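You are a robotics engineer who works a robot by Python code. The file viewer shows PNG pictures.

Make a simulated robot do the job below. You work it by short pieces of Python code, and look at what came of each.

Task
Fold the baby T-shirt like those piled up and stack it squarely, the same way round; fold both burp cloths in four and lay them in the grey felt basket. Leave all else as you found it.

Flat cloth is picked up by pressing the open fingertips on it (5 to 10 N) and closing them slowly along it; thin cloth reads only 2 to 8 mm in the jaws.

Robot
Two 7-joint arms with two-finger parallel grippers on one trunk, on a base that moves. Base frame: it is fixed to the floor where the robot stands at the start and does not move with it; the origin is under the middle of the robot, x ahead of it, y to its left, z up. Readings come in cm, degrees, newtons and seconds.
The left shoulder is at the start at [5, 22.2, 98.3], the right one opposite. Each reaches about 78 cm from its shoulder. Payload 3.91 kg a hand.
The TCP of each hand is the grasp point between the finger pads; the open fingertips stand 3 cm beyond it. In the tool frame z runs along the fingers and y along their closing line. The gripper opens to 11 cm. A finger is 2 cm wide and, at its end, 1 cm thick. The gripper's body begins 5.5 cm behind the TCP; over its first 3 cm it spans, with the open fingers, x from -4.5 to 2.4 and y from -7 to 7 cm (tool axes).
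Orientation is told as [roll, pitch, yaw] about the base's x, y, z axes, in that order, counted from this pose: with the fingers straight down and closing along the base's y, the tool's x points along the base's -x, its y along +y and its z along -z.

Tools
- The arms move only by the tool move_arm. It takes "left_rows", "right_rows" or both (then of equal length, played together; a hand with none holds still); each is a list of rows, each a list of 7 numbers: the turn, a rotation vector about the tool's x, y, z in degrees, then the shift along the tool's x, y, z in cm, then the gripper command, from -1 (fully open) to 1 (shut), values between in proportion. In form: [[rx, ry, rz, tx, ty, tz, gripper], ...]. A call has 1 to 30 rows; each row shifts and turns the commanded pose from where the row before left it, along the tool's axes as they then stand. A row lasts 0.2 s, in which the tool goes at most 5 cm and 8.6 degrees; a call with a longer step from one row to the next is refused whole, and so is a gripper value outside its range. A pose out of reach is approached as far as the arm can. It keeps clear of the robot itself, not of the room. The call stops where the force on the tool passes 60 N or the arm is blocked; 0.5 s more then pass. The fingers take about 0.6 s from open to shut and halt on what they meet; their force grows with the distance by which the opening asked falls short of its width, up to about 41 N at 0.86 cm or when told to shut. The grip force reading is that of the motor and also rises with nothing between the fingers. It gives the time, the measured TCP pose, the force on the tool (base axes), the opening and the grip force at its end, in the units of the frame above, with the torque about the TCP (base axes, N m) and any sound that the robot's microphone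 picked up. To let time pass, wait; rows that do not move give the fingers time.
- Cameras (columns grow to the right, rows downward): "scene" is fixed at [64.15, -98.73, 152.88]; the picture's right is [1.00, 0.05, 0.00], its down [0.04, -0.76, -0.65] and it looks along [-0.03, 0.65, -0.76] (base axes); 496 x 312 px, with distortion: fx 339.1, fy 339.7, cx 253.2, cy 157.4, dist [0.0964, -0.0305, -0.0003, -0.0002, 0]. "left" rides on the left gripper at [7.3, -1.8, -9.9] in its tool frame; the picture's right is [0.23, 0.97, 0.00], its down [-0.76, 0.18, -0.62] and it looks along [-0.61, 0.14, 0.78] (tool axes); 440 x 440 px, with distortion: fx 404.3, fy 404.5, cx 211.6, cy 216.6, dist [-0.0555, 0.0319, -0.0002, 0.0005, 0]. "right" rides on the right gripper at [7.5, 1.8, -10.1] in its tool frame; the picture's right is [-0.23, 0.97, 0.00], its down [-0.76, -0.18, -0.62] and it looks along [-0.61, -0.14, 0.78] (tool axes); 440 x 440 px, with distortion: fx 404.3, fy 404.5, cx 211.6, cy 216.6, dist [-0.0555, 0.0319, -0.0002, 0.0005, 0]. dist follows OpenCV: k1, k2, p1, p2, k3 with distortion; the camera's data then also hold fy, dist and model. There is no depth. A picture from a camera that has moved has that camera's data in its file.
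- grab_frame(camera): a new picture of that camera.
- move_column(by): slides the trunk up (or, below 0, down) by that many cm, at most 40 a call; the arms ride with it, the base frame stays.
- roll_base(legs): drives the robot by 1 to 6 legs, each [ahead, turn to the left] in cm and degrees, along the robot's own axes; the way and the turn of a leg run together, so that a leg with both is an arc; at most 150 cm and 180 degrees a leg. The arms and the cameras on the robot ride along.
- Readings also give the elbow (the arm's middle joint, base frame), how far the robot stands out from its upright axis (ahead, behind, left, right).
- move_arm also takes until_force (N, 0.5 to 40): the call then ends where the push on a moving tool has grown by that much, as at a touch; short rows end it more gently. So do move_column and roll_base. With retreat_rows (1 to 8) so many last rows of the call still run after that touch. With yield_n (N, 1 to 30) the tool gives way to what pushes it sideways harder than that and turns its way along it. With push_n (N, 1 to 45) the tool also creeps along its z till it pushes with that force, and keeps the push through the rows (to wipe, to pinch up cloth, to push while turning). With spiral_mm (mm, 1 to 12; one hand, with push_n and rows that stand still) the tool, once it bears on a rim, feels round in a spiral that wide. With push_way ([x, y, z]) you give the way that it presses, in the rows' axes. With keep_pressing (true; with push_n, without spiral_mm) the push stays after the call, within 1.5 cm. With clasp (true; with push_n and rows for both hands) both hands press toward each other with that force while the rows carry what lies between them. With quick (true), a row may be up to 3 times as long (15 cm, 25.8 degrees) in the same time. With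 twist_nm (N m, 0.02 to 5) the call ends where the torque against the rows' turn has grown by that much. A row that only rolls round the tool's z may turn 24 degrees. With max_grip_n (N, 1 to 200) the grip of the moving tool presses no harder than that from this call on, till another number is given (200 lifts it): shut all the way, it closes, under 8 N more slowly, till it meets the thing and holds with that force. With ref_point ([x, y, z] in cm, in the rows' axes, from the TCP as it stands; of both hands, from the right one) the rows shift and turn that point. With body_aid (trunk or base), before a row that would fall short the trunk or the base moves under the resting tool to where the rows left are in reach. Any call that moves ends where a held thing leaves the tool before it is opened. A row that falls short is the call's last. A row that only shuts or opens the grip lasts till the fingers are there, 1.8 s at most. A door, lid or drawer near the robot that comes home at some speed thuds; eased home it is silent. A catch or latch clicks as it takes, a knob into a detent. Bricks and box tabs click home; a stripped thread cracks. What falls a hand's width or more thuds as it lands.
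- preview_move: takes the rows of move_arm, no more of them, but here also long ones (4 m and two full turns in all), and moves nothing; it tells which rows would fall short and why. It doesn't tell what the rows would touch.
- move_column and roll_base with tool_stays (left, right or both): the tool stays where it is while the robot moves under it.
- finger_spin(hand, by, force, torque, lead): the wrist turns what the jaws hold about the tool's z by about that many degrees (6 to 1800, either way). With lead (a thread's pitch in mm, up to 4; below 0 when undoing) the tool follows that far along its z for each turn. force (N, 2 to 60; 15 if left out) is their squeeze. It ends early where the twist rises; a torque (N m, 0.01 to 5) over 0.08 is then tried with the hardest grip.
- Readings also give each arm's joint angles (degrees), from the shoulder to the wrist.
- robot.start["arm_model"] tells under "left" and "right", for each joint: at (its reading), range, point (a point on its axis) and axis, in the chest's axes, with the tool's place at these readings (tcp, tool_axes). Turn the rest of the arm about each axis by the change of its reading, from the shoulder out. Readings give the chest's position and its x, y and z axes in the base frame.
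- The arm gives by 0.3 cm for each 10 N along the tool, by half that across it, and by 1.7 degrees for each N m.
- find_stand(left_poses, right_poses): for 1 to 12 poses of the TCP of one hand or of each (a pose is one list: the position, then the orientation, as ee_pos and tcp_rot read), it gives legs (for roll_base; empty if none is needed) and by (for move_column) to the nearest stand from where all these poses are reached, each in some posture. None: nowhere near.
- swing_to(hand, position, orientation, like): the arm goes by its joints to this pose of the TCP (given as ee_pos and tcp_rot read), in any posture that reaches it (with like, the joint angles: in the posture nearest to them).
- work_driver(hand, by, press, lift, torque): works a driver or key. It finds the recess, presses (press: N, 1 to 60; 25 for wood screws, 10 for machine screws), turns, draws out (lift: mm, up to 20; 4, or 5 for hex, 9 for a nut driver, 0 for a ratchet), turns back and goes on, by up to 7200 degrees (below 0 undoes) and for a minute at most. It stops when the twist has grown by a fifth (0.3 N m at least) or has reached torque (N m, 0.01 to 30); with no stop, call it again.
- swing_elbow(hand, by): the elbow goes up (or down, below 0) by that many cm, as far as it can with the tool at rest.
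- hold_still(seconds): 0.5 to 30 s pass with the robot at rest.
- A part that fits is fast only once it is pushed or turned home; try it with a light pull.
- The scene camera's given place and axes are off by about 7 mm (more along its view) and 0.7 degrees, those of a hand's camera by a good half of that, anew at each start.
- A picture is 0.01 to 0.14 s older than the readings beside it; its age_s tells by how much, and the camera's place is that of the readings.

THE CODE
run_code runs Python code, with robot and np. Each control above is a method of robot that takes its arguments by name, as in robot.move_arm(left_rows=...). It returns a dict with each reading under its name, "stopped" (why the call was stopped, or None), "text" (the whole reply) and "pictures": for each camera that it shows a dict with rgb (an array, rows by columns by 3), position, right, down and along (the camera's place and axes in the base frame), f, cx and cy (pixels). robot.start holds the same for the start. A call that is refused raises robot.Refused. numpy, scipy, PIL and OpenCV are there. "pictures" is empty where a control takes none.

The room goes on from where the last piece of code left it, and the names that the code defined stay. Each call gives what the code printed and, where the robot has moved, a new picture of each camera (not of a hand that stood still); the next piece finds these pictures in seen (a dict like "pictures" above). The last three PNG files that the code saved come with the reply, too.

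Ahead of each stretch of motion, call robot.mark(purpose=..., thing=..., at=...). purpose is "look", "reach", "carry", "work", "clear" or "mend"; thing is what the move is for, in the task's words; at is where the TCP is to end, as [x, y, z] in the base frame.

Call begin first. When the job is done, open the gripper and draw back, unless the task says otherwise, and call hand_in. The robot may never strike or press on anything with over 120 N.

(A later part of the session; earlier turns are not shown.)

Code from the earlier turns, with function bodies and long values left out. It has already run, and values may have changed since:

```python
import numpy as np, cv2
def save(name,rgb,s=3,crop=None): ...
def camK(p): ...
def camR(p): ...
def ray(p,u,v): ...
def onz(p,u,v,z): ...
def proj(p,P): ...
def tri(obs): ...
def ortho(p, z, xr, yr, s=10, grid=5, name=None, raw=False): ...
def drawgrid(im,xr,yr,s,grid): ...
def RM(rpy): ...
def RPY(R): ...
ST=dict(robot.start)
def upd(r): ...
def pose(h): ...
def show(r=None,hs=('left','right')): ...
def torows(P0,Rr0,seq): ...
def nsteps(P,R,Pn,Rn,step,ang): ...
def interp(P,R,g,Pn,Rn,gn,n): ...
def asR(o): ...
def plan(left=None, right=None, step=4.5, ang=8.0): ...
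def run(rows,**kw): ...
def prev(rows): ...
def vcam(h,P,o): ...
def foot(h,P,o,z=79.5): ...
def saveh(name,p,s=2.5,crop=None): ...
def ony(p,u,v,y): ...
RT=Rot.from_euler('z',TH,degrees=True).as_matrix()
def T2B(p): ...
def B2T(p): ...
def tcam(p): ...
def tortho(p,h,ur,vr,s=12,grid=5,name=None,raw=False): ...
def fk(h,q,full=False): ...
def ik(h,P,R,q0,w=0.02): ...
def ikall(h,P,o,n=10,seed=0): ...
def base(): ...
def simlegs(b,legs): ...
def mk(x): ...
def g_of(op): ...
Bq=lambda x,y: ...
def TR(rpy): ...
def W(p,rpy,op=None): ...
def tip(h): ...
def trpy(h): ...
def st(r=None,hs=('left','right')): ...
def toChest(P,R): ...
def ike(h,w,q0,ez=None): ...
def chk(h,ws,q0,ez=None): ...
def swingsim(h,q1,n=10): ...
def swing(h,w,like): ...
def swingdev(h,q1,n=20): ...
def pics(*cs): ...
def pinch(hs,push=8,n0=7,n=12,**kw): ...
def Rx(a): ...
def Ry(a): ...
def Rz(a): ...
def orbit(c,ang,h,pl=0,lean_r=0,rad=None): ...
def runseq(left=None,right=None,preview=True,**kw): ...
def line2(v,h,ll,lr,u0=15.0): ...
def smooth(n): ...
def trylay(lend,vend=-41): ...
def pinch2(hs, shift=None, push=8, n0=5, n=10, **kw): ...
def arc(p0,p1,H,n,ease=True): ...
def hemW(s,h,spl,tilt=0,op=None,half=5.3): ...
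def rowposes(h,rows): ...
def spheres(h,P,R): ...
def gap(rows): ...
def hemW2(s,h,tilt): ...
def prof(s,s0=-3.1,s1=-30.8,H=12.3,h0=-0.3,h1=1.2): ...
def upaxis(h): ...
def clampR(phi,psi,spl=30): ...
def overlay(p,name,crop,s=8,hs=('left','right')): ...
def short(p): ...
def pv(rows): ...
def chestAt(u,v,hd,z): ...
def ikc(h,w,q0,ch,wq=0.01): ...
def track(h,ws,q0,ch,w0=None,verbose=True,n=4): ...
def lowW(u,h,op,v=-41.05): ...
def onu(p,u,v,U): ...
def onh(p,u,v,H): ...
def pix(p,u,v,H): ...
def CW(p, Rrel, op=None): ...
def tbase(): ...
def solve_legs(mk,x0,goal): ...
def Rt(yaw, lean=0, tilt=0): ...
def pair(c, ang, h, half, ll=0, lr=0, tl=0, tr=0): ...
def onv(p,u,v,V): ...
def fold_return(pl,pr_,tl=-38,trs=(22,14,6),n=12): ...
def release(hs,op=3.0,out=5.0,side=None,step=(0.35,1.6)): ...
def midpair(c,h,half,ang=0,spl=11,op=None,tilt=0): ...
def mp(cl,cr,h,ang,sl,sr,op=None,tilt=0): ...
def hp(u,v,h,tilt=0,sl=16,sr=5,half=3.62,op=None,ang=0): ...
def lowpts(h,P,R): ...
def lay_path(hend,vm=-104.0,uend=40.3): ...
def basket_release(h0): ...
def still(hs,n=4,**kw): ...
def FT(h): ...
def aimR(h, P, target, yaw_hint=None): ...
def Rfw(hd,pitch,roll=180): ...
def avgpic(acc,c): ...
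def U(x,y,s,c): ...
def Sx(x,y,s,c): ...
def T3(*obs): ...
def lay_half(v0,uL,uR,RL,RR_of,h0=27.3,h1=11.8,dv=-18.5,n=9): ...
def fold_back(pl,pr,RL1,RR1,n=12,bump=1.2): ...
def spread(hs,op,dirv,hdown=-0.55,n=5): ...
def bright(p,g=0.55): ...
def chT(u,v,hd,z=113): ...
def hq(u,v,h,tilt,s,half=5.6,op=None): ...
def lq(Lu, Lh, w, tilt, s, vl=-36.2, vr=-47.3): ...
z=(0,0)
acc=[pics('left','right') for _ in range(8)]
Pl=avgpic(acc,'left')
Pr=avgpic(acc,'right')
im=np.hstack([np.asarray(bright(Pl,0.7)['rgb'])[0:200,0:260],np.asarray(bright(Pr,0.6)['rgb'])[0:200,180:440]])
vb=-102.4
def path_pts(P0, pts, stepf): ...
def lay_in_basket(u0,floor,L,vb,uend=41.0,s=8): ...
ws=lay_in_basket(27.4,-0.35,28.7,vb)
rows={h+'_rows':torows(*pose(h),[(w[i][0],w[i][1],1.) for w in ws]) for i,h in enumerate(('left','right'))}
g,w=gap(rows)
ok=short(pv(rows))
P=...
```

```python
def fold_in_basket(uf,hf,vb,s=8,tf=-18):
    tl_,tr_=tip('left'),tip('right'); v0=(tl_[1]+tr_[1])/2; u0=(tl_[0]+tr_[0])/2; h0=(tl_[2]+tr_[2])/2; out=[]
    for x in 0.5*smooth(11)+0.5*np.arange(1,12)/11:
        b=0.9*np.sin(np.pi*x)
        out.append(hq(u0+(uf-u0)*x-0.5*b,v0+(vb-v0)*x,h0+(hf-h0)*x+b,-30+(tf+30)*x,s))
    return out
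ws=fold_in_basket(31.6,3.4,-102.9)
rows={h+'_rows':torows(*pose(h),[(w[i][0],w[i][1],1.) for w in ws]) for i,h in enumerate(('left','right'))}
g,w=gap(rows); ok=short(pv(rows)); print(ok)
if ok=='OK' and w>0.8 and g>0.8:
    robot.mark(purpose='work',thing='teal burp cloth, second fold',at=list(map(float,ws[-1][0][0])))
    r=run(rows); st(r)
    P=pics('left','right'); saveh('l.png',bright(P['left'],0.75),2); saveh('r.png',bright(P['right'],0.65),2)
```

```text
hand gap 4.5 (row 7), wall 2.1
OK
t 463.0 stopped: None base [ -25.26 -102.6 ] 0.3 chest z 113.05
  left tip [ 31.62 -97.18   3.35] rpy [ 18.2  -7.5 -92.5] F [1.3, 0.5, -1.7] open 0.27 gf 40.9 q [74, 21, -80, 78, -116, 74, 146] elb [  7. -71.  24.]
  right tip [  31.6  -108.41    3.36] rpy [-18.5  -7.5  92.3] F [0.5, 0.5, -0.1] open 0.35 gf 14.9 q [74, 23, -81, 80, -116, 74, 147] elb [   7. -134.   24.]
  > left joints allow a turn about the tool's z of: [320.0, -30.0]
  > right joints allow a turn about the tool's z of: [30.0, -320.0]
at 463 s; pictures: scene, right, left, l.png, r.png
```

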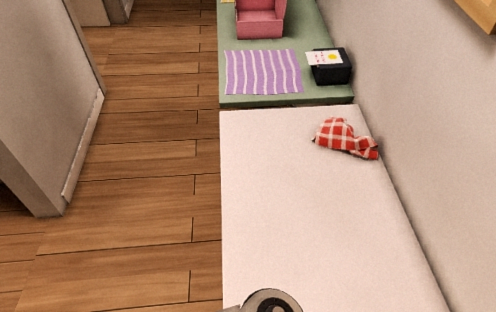

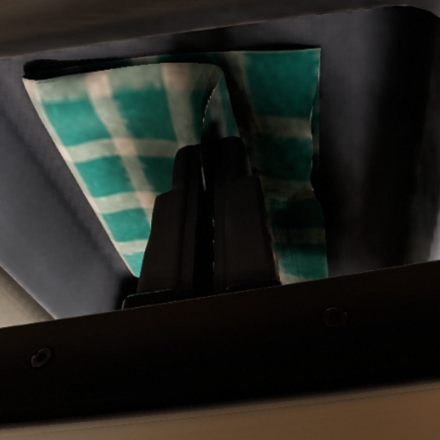

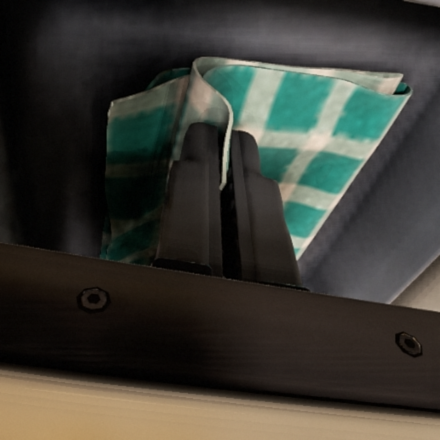

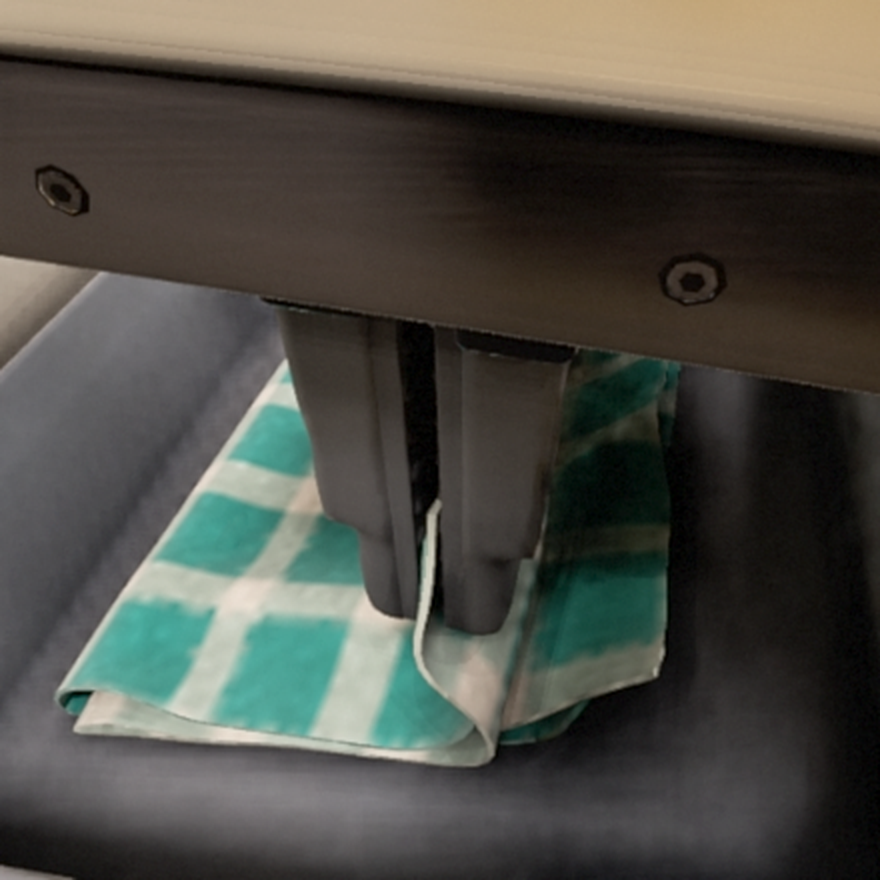

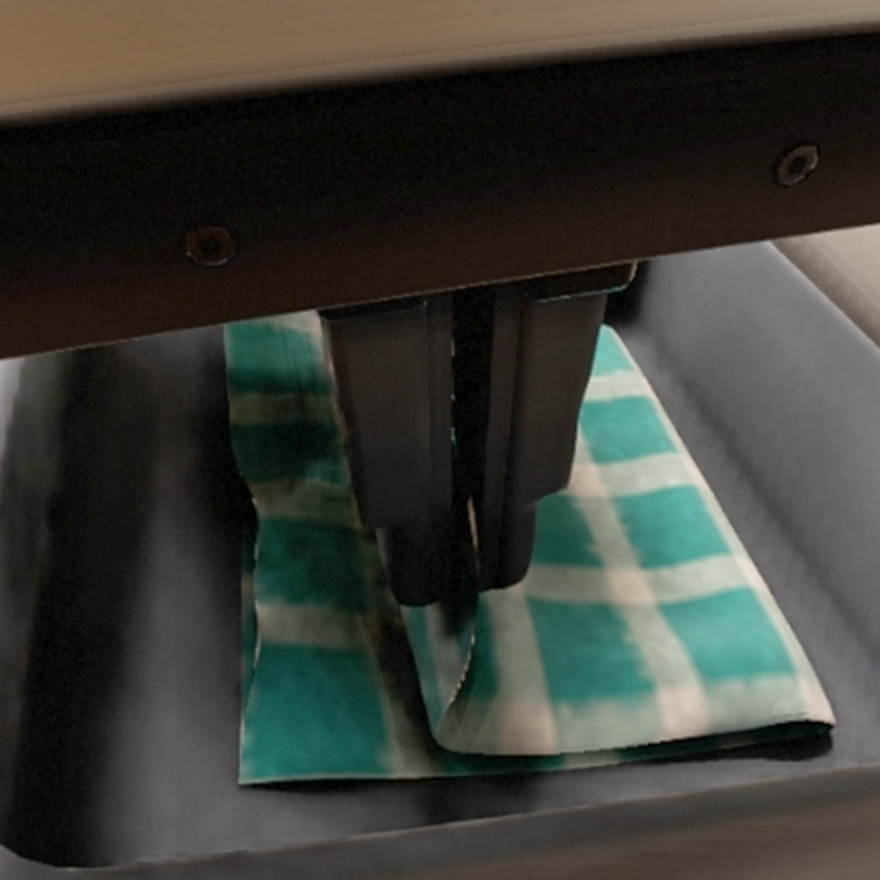

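```python
tortho(bright(P['left'],0.75),0.0,(22,46),(-116,-90),30,2,'o1.png'); tortho(bright(P['right'],0.65),0.0,(22,46),(-116,-90),30,2,'o2.png')
for nm,(x,y) in {'bend':(490,762),'s1':(480,700),'s2 low':(345,740),'s3':(190,722),'apex':(58,695)}.items(): print(nm,onv(P['left'],*U(x,y,2,z),-95.0).round(1))
for nm,(x,y) in {'bend':(440,745),'s2':(530,755),'s3':(685,745),'apex':(833,722),'end':(240,783)}.items(): print(nm,onv(P['right'],*U(x,y,2,z),-110.7).round(1))
```

```text
bend [ 31. -95.   1.]
s1 [ 30.6 -95.    3. ]
s2 low [ 33.8 -95.    1.3]
s3 [ 37.2 -95.    1.5]
apex [ 40.2 -95.    2.2]
bend [  31.5 -110.7    0.9]
s2 [  33.6 -110.7    0.2]
s3 [  37.4 -110.7   -0.1]
apex [  41.4 -110.7    0.3]
end [  27.9 -110.7    0.1]
at 463 s; pictures: o1.png, o2.png
```

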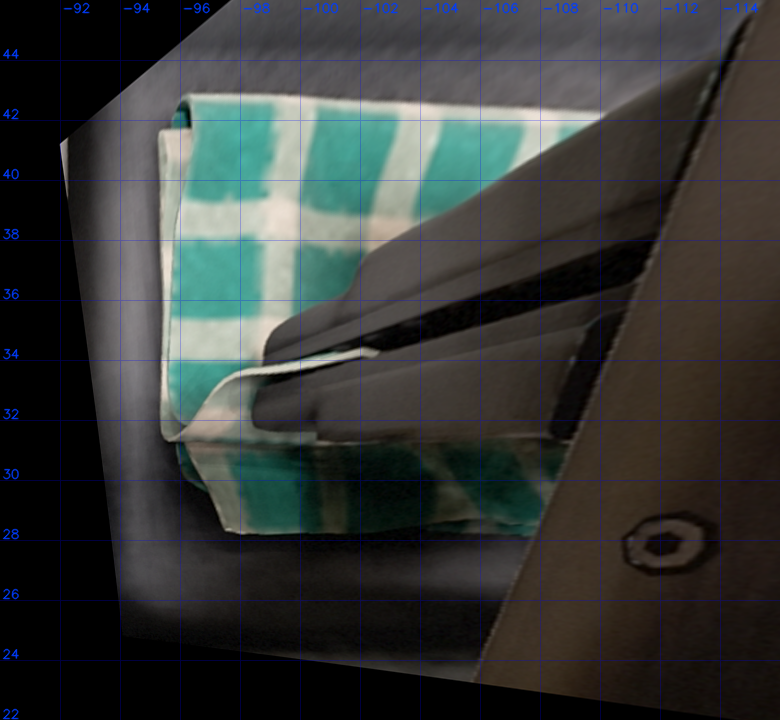

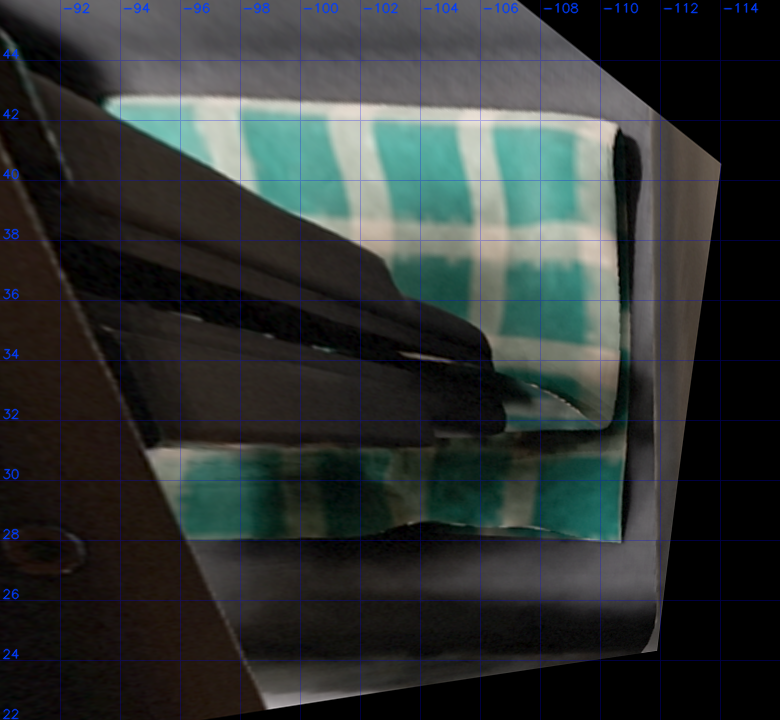

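```python
def seq_pts(pts,v,s=8,step=1.3):
    tl_,tr_=tip('left'),tip('right'); t0=-np.degrees(np.arctan2((RT.T@pose('right')[1][:,2])[0],-(RT.T@pose('right')[1][:,2])[2]))
    Q=path_pts(((tl_[0]+tr_[0])/2,(tl_[2]+tr_[2])/2,t0),pts,lambda x:step*np.interp(x,[0,0.1,0.9,1],[0.6,1,1,0.6]))
    ws=[hq(q[0],v,q[1],q[2],s) for q in Q]
    return ws,{h+'_rows':torows(*pose(h),[(w[i][0],w[i][1],1.) for w in ws]) for i,h in enumerate(('left','right'))}
ws,rows=seq_pts([(35.5,7.2,-24),(39.5,11.0,-30),(40.6,10.4,-30),(37.3,6.9,-26),(33.6,3.4,-20)],-102.9,step=1.4)
g,w=gap(rows); ok=short(pv(rows)); print(ok)
if ok=='OK' and w>0.8 and g>0.8:
    robot.mark(purpose='mend',thing='teal burp cloth, even the second fold',at=list(map(float,ws[-1][0][0])))
    r=run(rows); st(r)
    P=pics('left','right'); saveh('l.png',bright(P['left'],0.75),2); saveh('r.png',bright(P['right'],0.65),2); tortho(bright(P['right'],0.65),0.0,(22,46),(-116,-90),30,2,'o2.png')
```

```text
hand gap 4.5 (row 1), wall 2.1
OK
t 466.9 stopped: None base [ -25.26 -102.6 ] 0.3 chest z 112.94
  left tip [ 33.56 -97.31   3.47] rpy [ 20.4  -7.4 -93. ] F [-0.9, -1.0, -2.0] open 0.27 gf 41.2 q [74, 19, -81, 74, -117, 71, 144] elb [  7. -72.  25.]
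  right tip [  33.57 -108.54    3.41] rpy [-20.3  -7.8  92.7] F [0.1, -0.7, -0.2] open 0.35 gf 15.1 q [74, 21, -81, 76, -116, 71, 144] elb [   7. -134.   25.]
  > left joints allow a turn about the tool's z of: [320.0, -30.0]
  > right joints allow a turn about the tool's z of: [30.0, -320.0]
at 467 s; pictures: scene, right, left, l.png, r.png, o2.png
```

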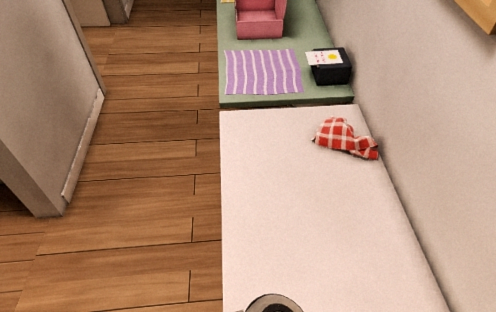

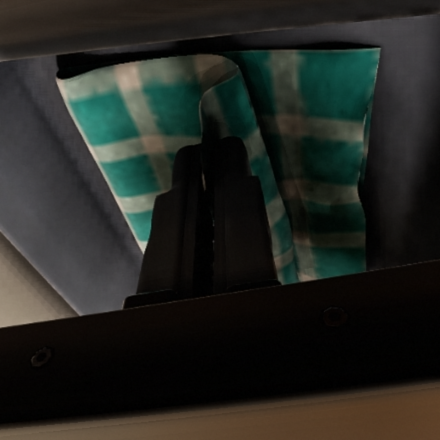

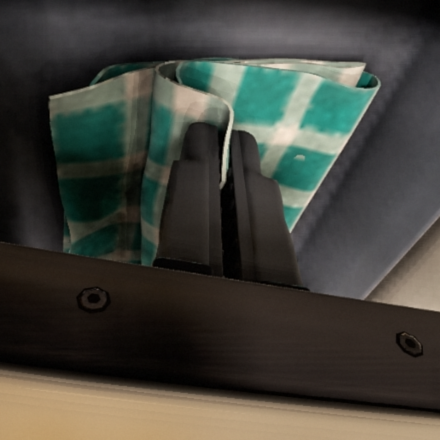

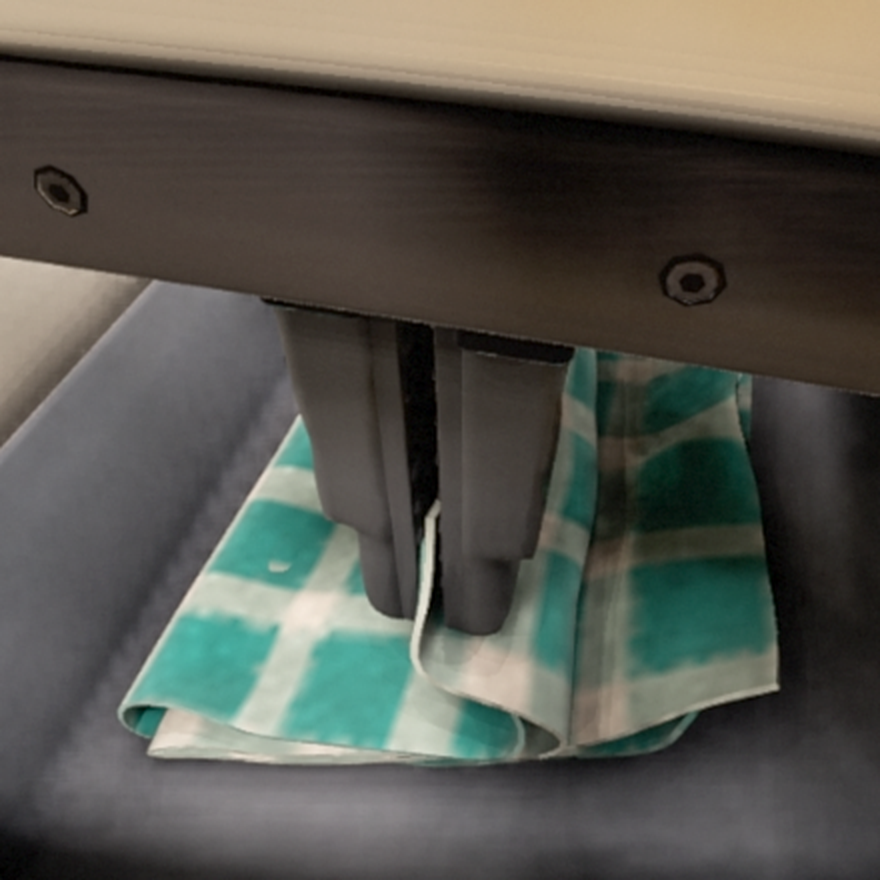

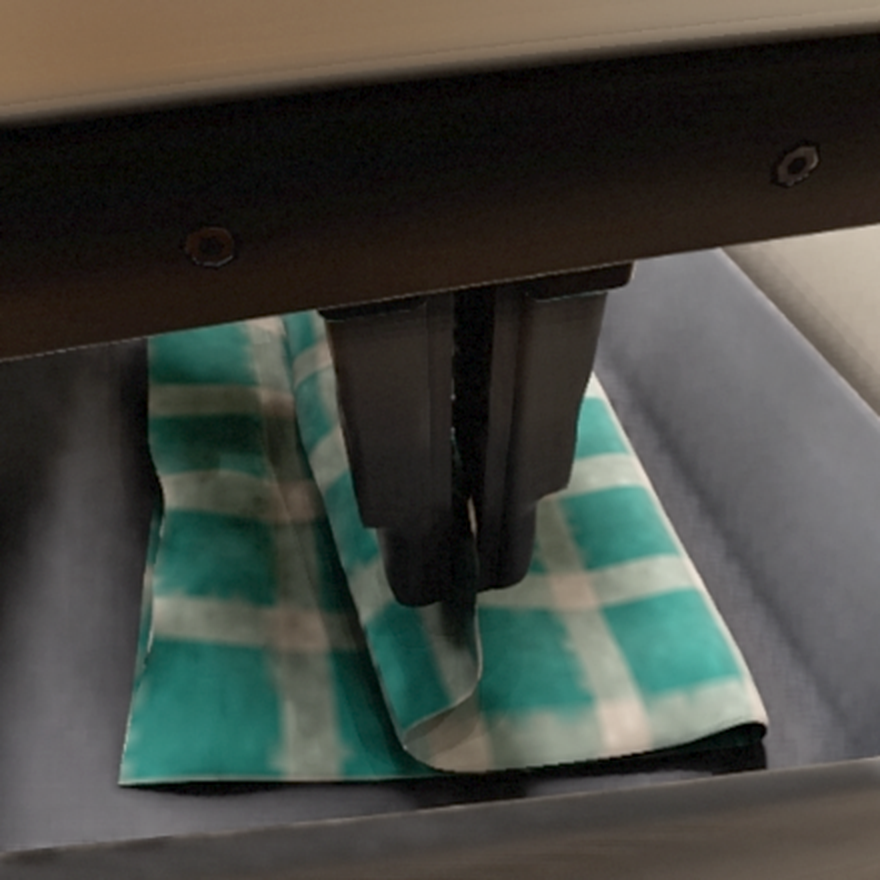

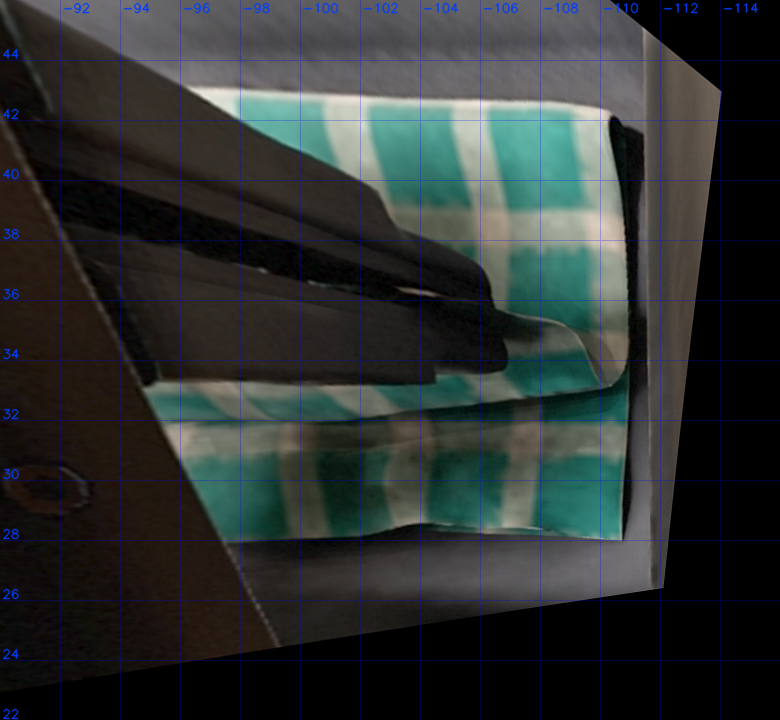

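```python
vb2=-102.9
ws=[hq(32,vb2,3.9,-18,8),hq(30.3,vb2,3.5,-16,8),hq(30.0,vb2,3.7,-16,8,op=2.8),hq(28.6,vb2,5.8,-14,8,op=2.8),hq(29.5,vb2,9,-10,6,op=3.5),hq(32,vb2,14,-4,4,half=6.5,op=5)]
rows=plan(left=[w[0] for w in ws],right=[w[1] for w in ws],step=[0.9,0.9,0.13,0.9,1.7,2.2])
g,w=gap(rows); ok=short(pv(rows)); print(ok)
if ok=='OK' and w>0.8 and g>0.8:
    robot.mark(purpose='clear',thing='teal burp cloth',at=list(map(float,ws[-1][0][0])))
    r=run(rows); st(r)
    P=pics('left','right'); saveh('l.png',bright(P['left'],0.75),2); saveh('r.png',bright(P['right'],0.65),2); tortho(bright(P['left'],0.7),0.3,(22,46),(-116,-90),30,2,'o2.png')
```

```text
hand gap 3.8 (row 13), wall 5.4
OK
t 471.1 stopped: None base [ -25.26 -102.6 ] 0.3 chest z 112.94
  left tip [ 32.03 -96.39  13.96] rpy [  4.1  -4.3 -90.4] F [-0.5, -1.0, -1.8] open 5.03 gf 0.1 q [87, 12, -75, 59, -100, 95, 135] elb [  9. -76.  31.]
  right tip [  32.16 -109.36   13.91] rpy [-3.9 -3.9 90.3] F [-0.9, 1.0, -1.1] open 4.99 gf 0.0 q [87, 13, -76, 60, -100, 95, 135] elb [   9. -130.   31.]
  > left joints allow a turn about the tool's z of: [300.0, -40.0]
  > right joints allow a turn about the tool's z of: [40.0, -300.0]
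at 471 s; pictures: scene, right, left, l.png, r.png, o2.png
```

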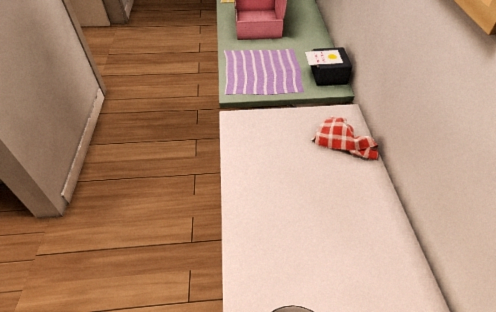

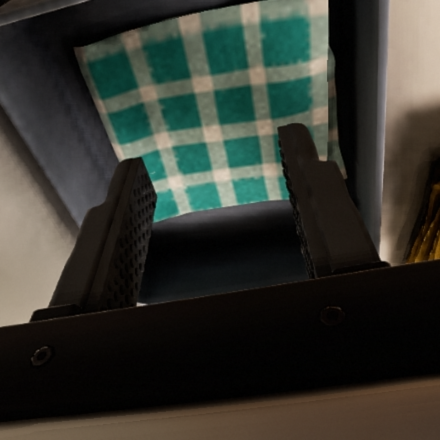

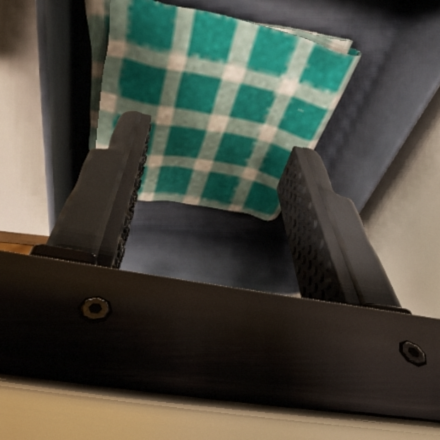

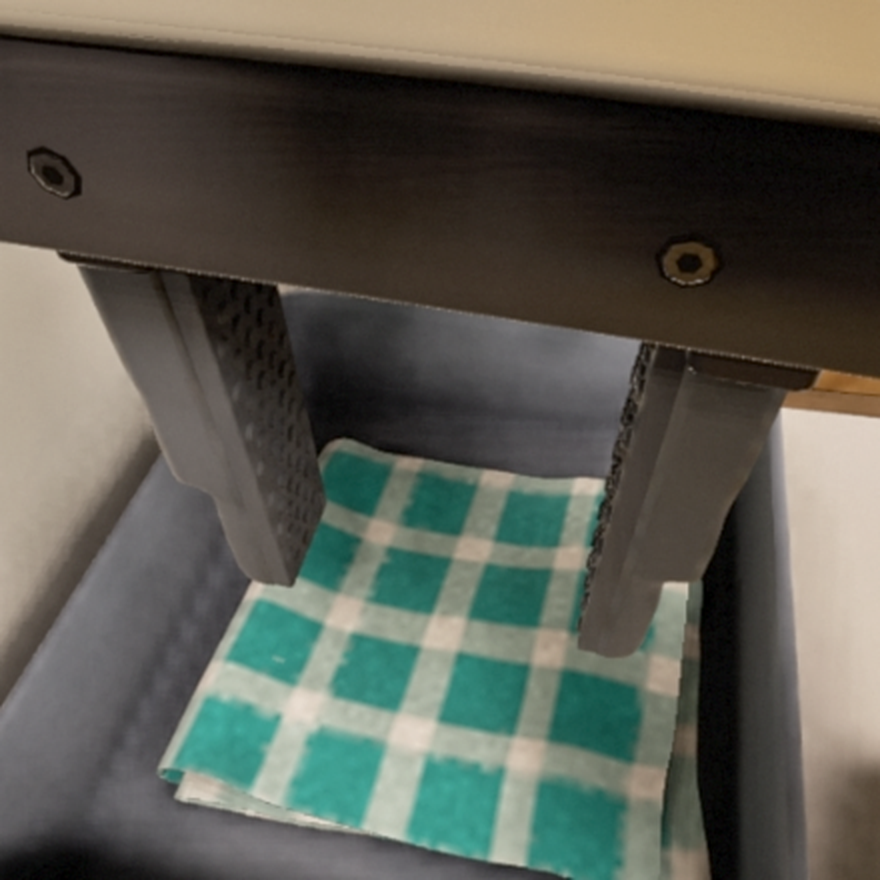

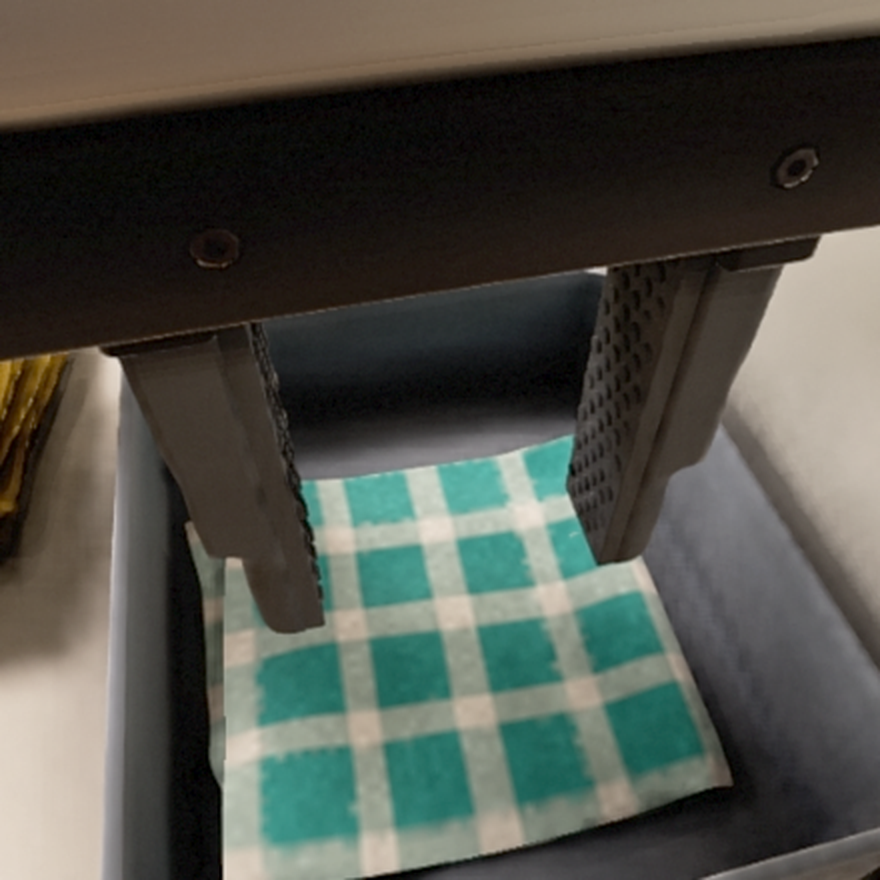

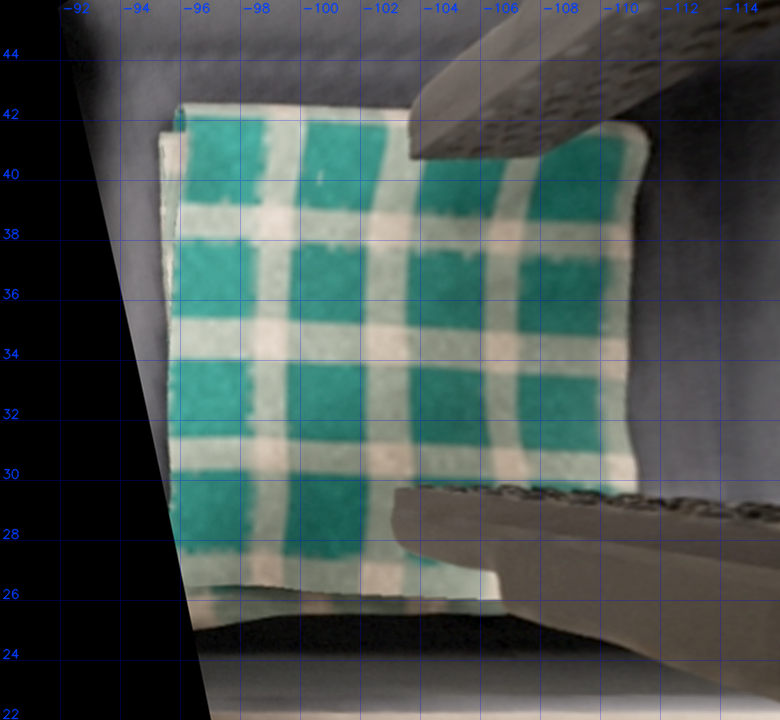

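```python
acc=[pics('scene') for _ in range(12)]; Ps=avgpic(acc,'scene')
tortho(Ps,-0.9,(-5,50),(-35,50),12,5,'o1.png'); tortho(Ps,0.5,(22,48),(-28,-2),36,2,'o2.png'); save('s.png',Ps['rgb'],13,(305,108,387,168))
print({k:v for k,v in ST.items() if 'stands' in k})
```

```text
{'stands out': [62.0, 29.0, 34.0, 34.0]}
at 471 s; pictures: o1.png, o2.png, s.png
```

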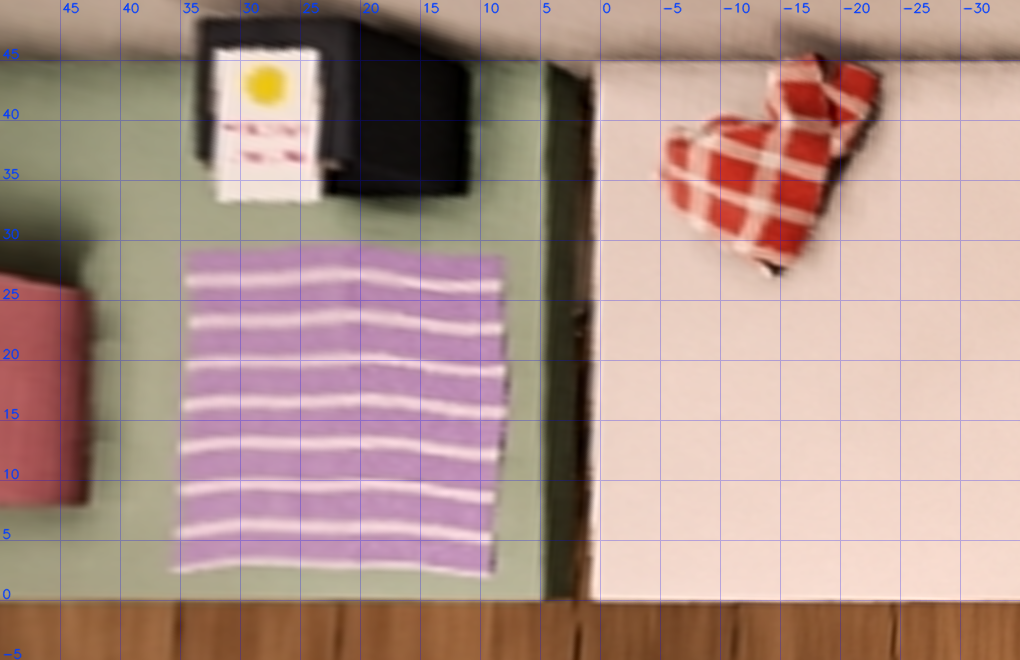

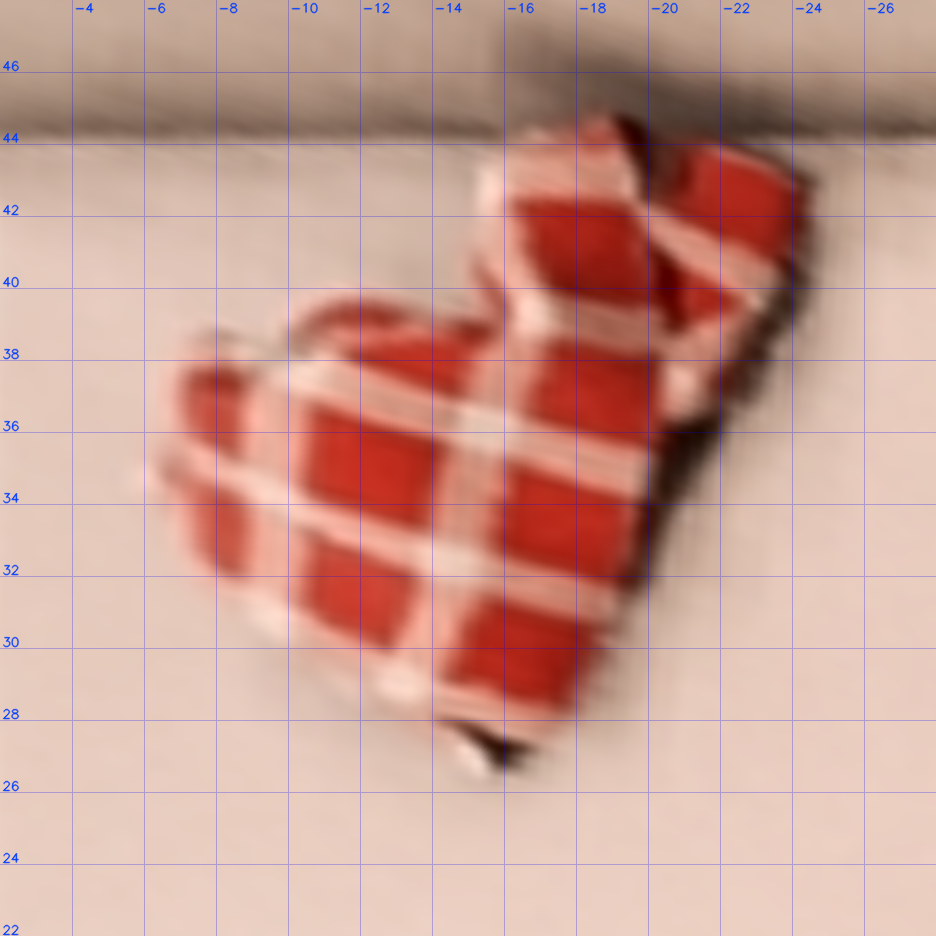

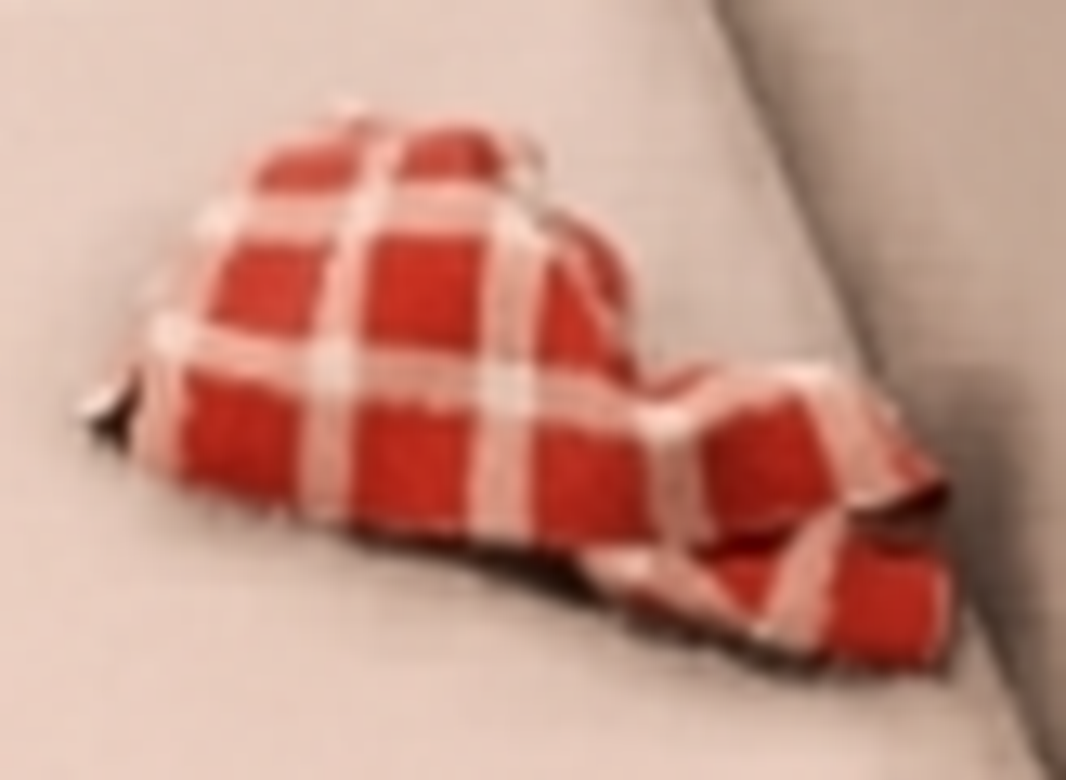

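```python
w_=hq(29,-102.6,22,-4,2,half=9,op=4)
rows=plan(left=[w_[0]],right=[w_[1]],step=3); ok=short(pv(rows)); print(ok)
legs=solve_legs(lambda x:[[0,x[0]],[x[1],0],[9,x[2]]],[94,76,-94],[-24,-22,0])
if ok=='OK':
    robot.mark(purpose='reach',thing='red burp cloth',at=list(map(float,W([30,-13,22],Rt(270))[0])))
    r=run(rows); r=upd(robot.roll_base(legs=legs)); st(r)
    acc=[pics('left','right') for _ in range(6)]; Pl=avgpic(acc,'left');Pr=avgpic(acc,'right')
    saveh('l.png',Pl,2.4); saveh('r.png',Pr,2.4)
```

```text
OK
[[0.0, 93.0], [74.9, 0.0], [9.0, -93.3]] 
 [[ -25.26 -102.6    93.3 ]
 [ -29.57  -27.82   93.3 ]
 [ -24.06  -21.98    0.  ]]
t 484.7 stopped: None base [-24.3  -22.05] 0.5 chest z 112.83
  left tip [ 29.84 -13.11  22.01] rpy [  3.7  -1.6 -89.8] F [0.7, -1.4, -2.4] open 4.02 gf 0.1 q [96, 17, -75, 67, -93, 104, 140] elb [ 9.  7. 35.]
  right tip [ 29.81 -31.08  22.  ] rpy [-4.  -1.9 90.2] F [-1.3, 0.8, -1.2] open 4.02 gf 0.2 q [96, 19, -75, 69, -93, 104, 140] elb [ 10. -52.  35.]
at 485 s; pictures: scene, right, left, l.png, r.png
```

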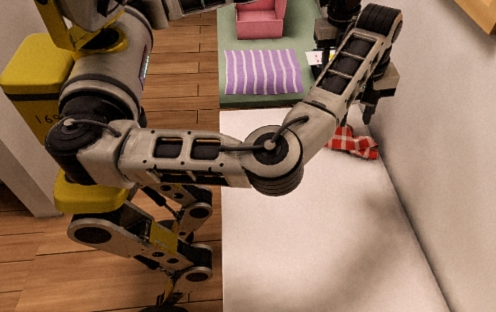

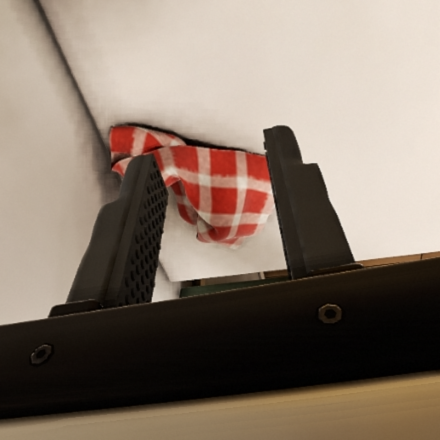

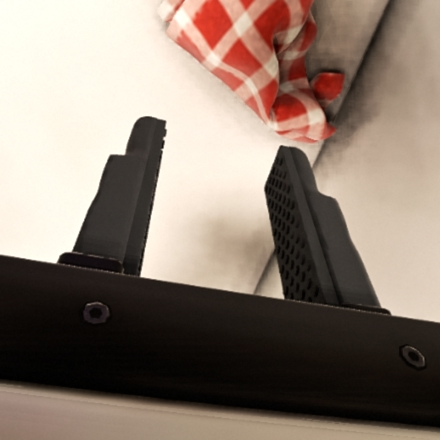

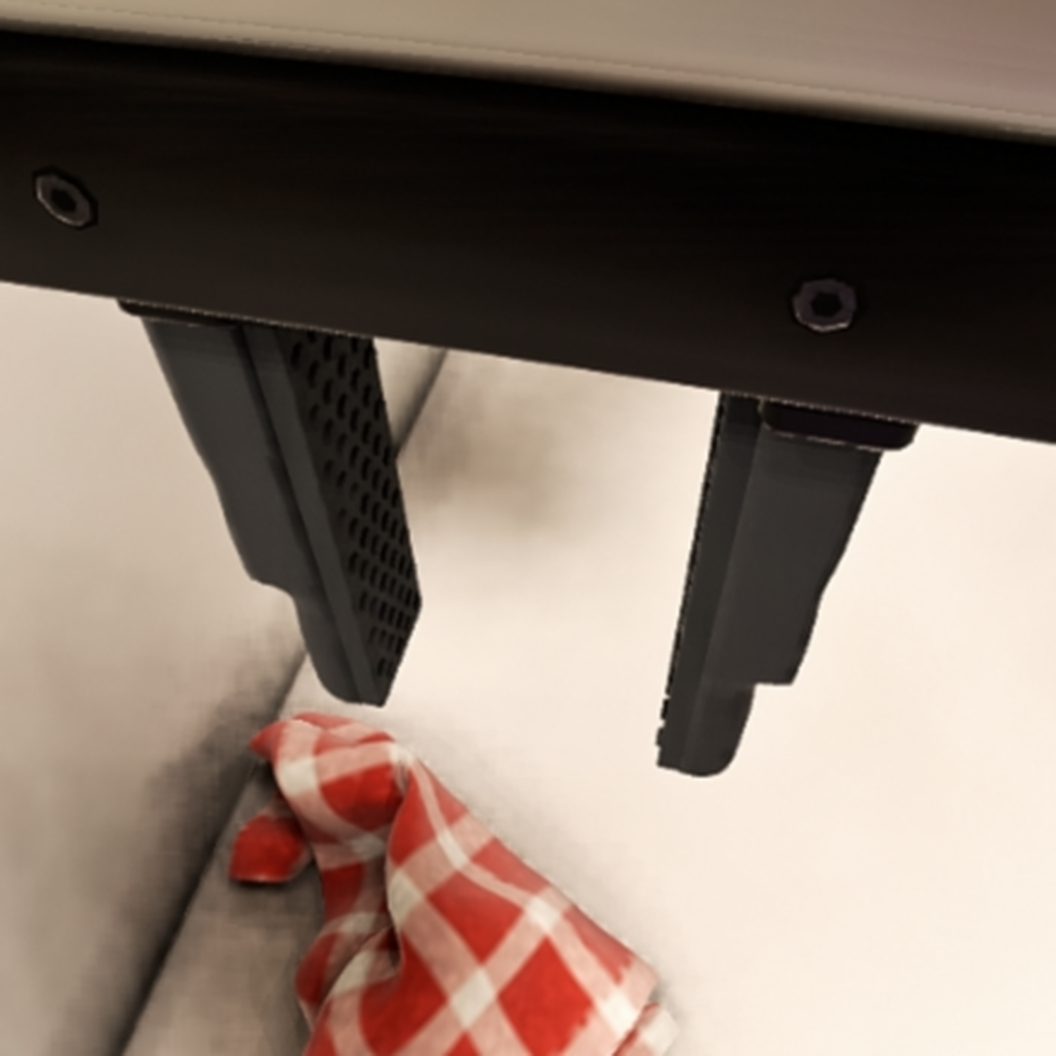

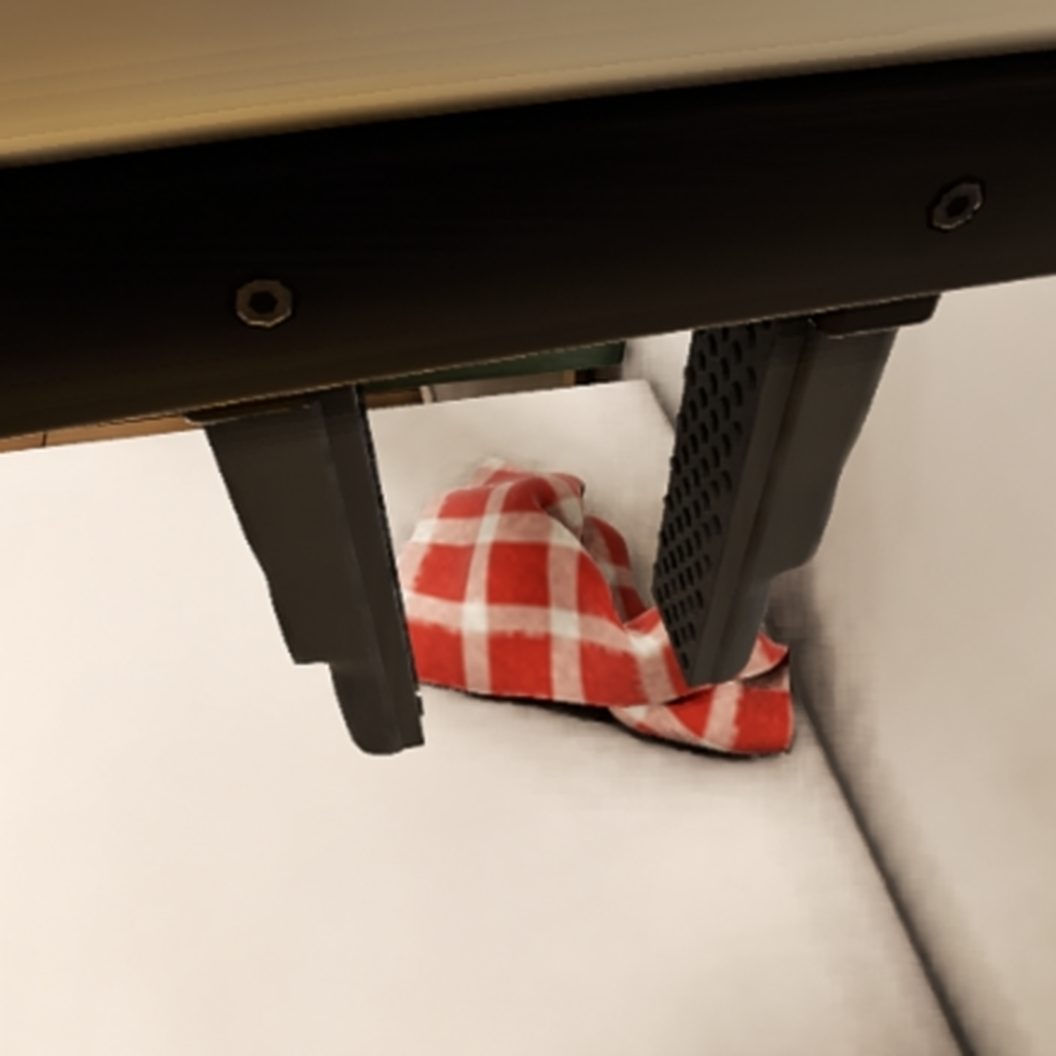

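```python
saveh('l.png',Pl,7,(80,280,300,440)); saveh('r.png',Pr,7,(150,180,340,325)); tortho(Pl,0,(22,48),(-28,-4),40,2,'o1.png')
print(tcam(Pl)['position'],tcam(Pr)['position'])
```

```text
[27.19 -5.68 34.37] [ 27.13 -38.99  34.76]
at 485 s; pictures: l.png, r.png, o1.png
```

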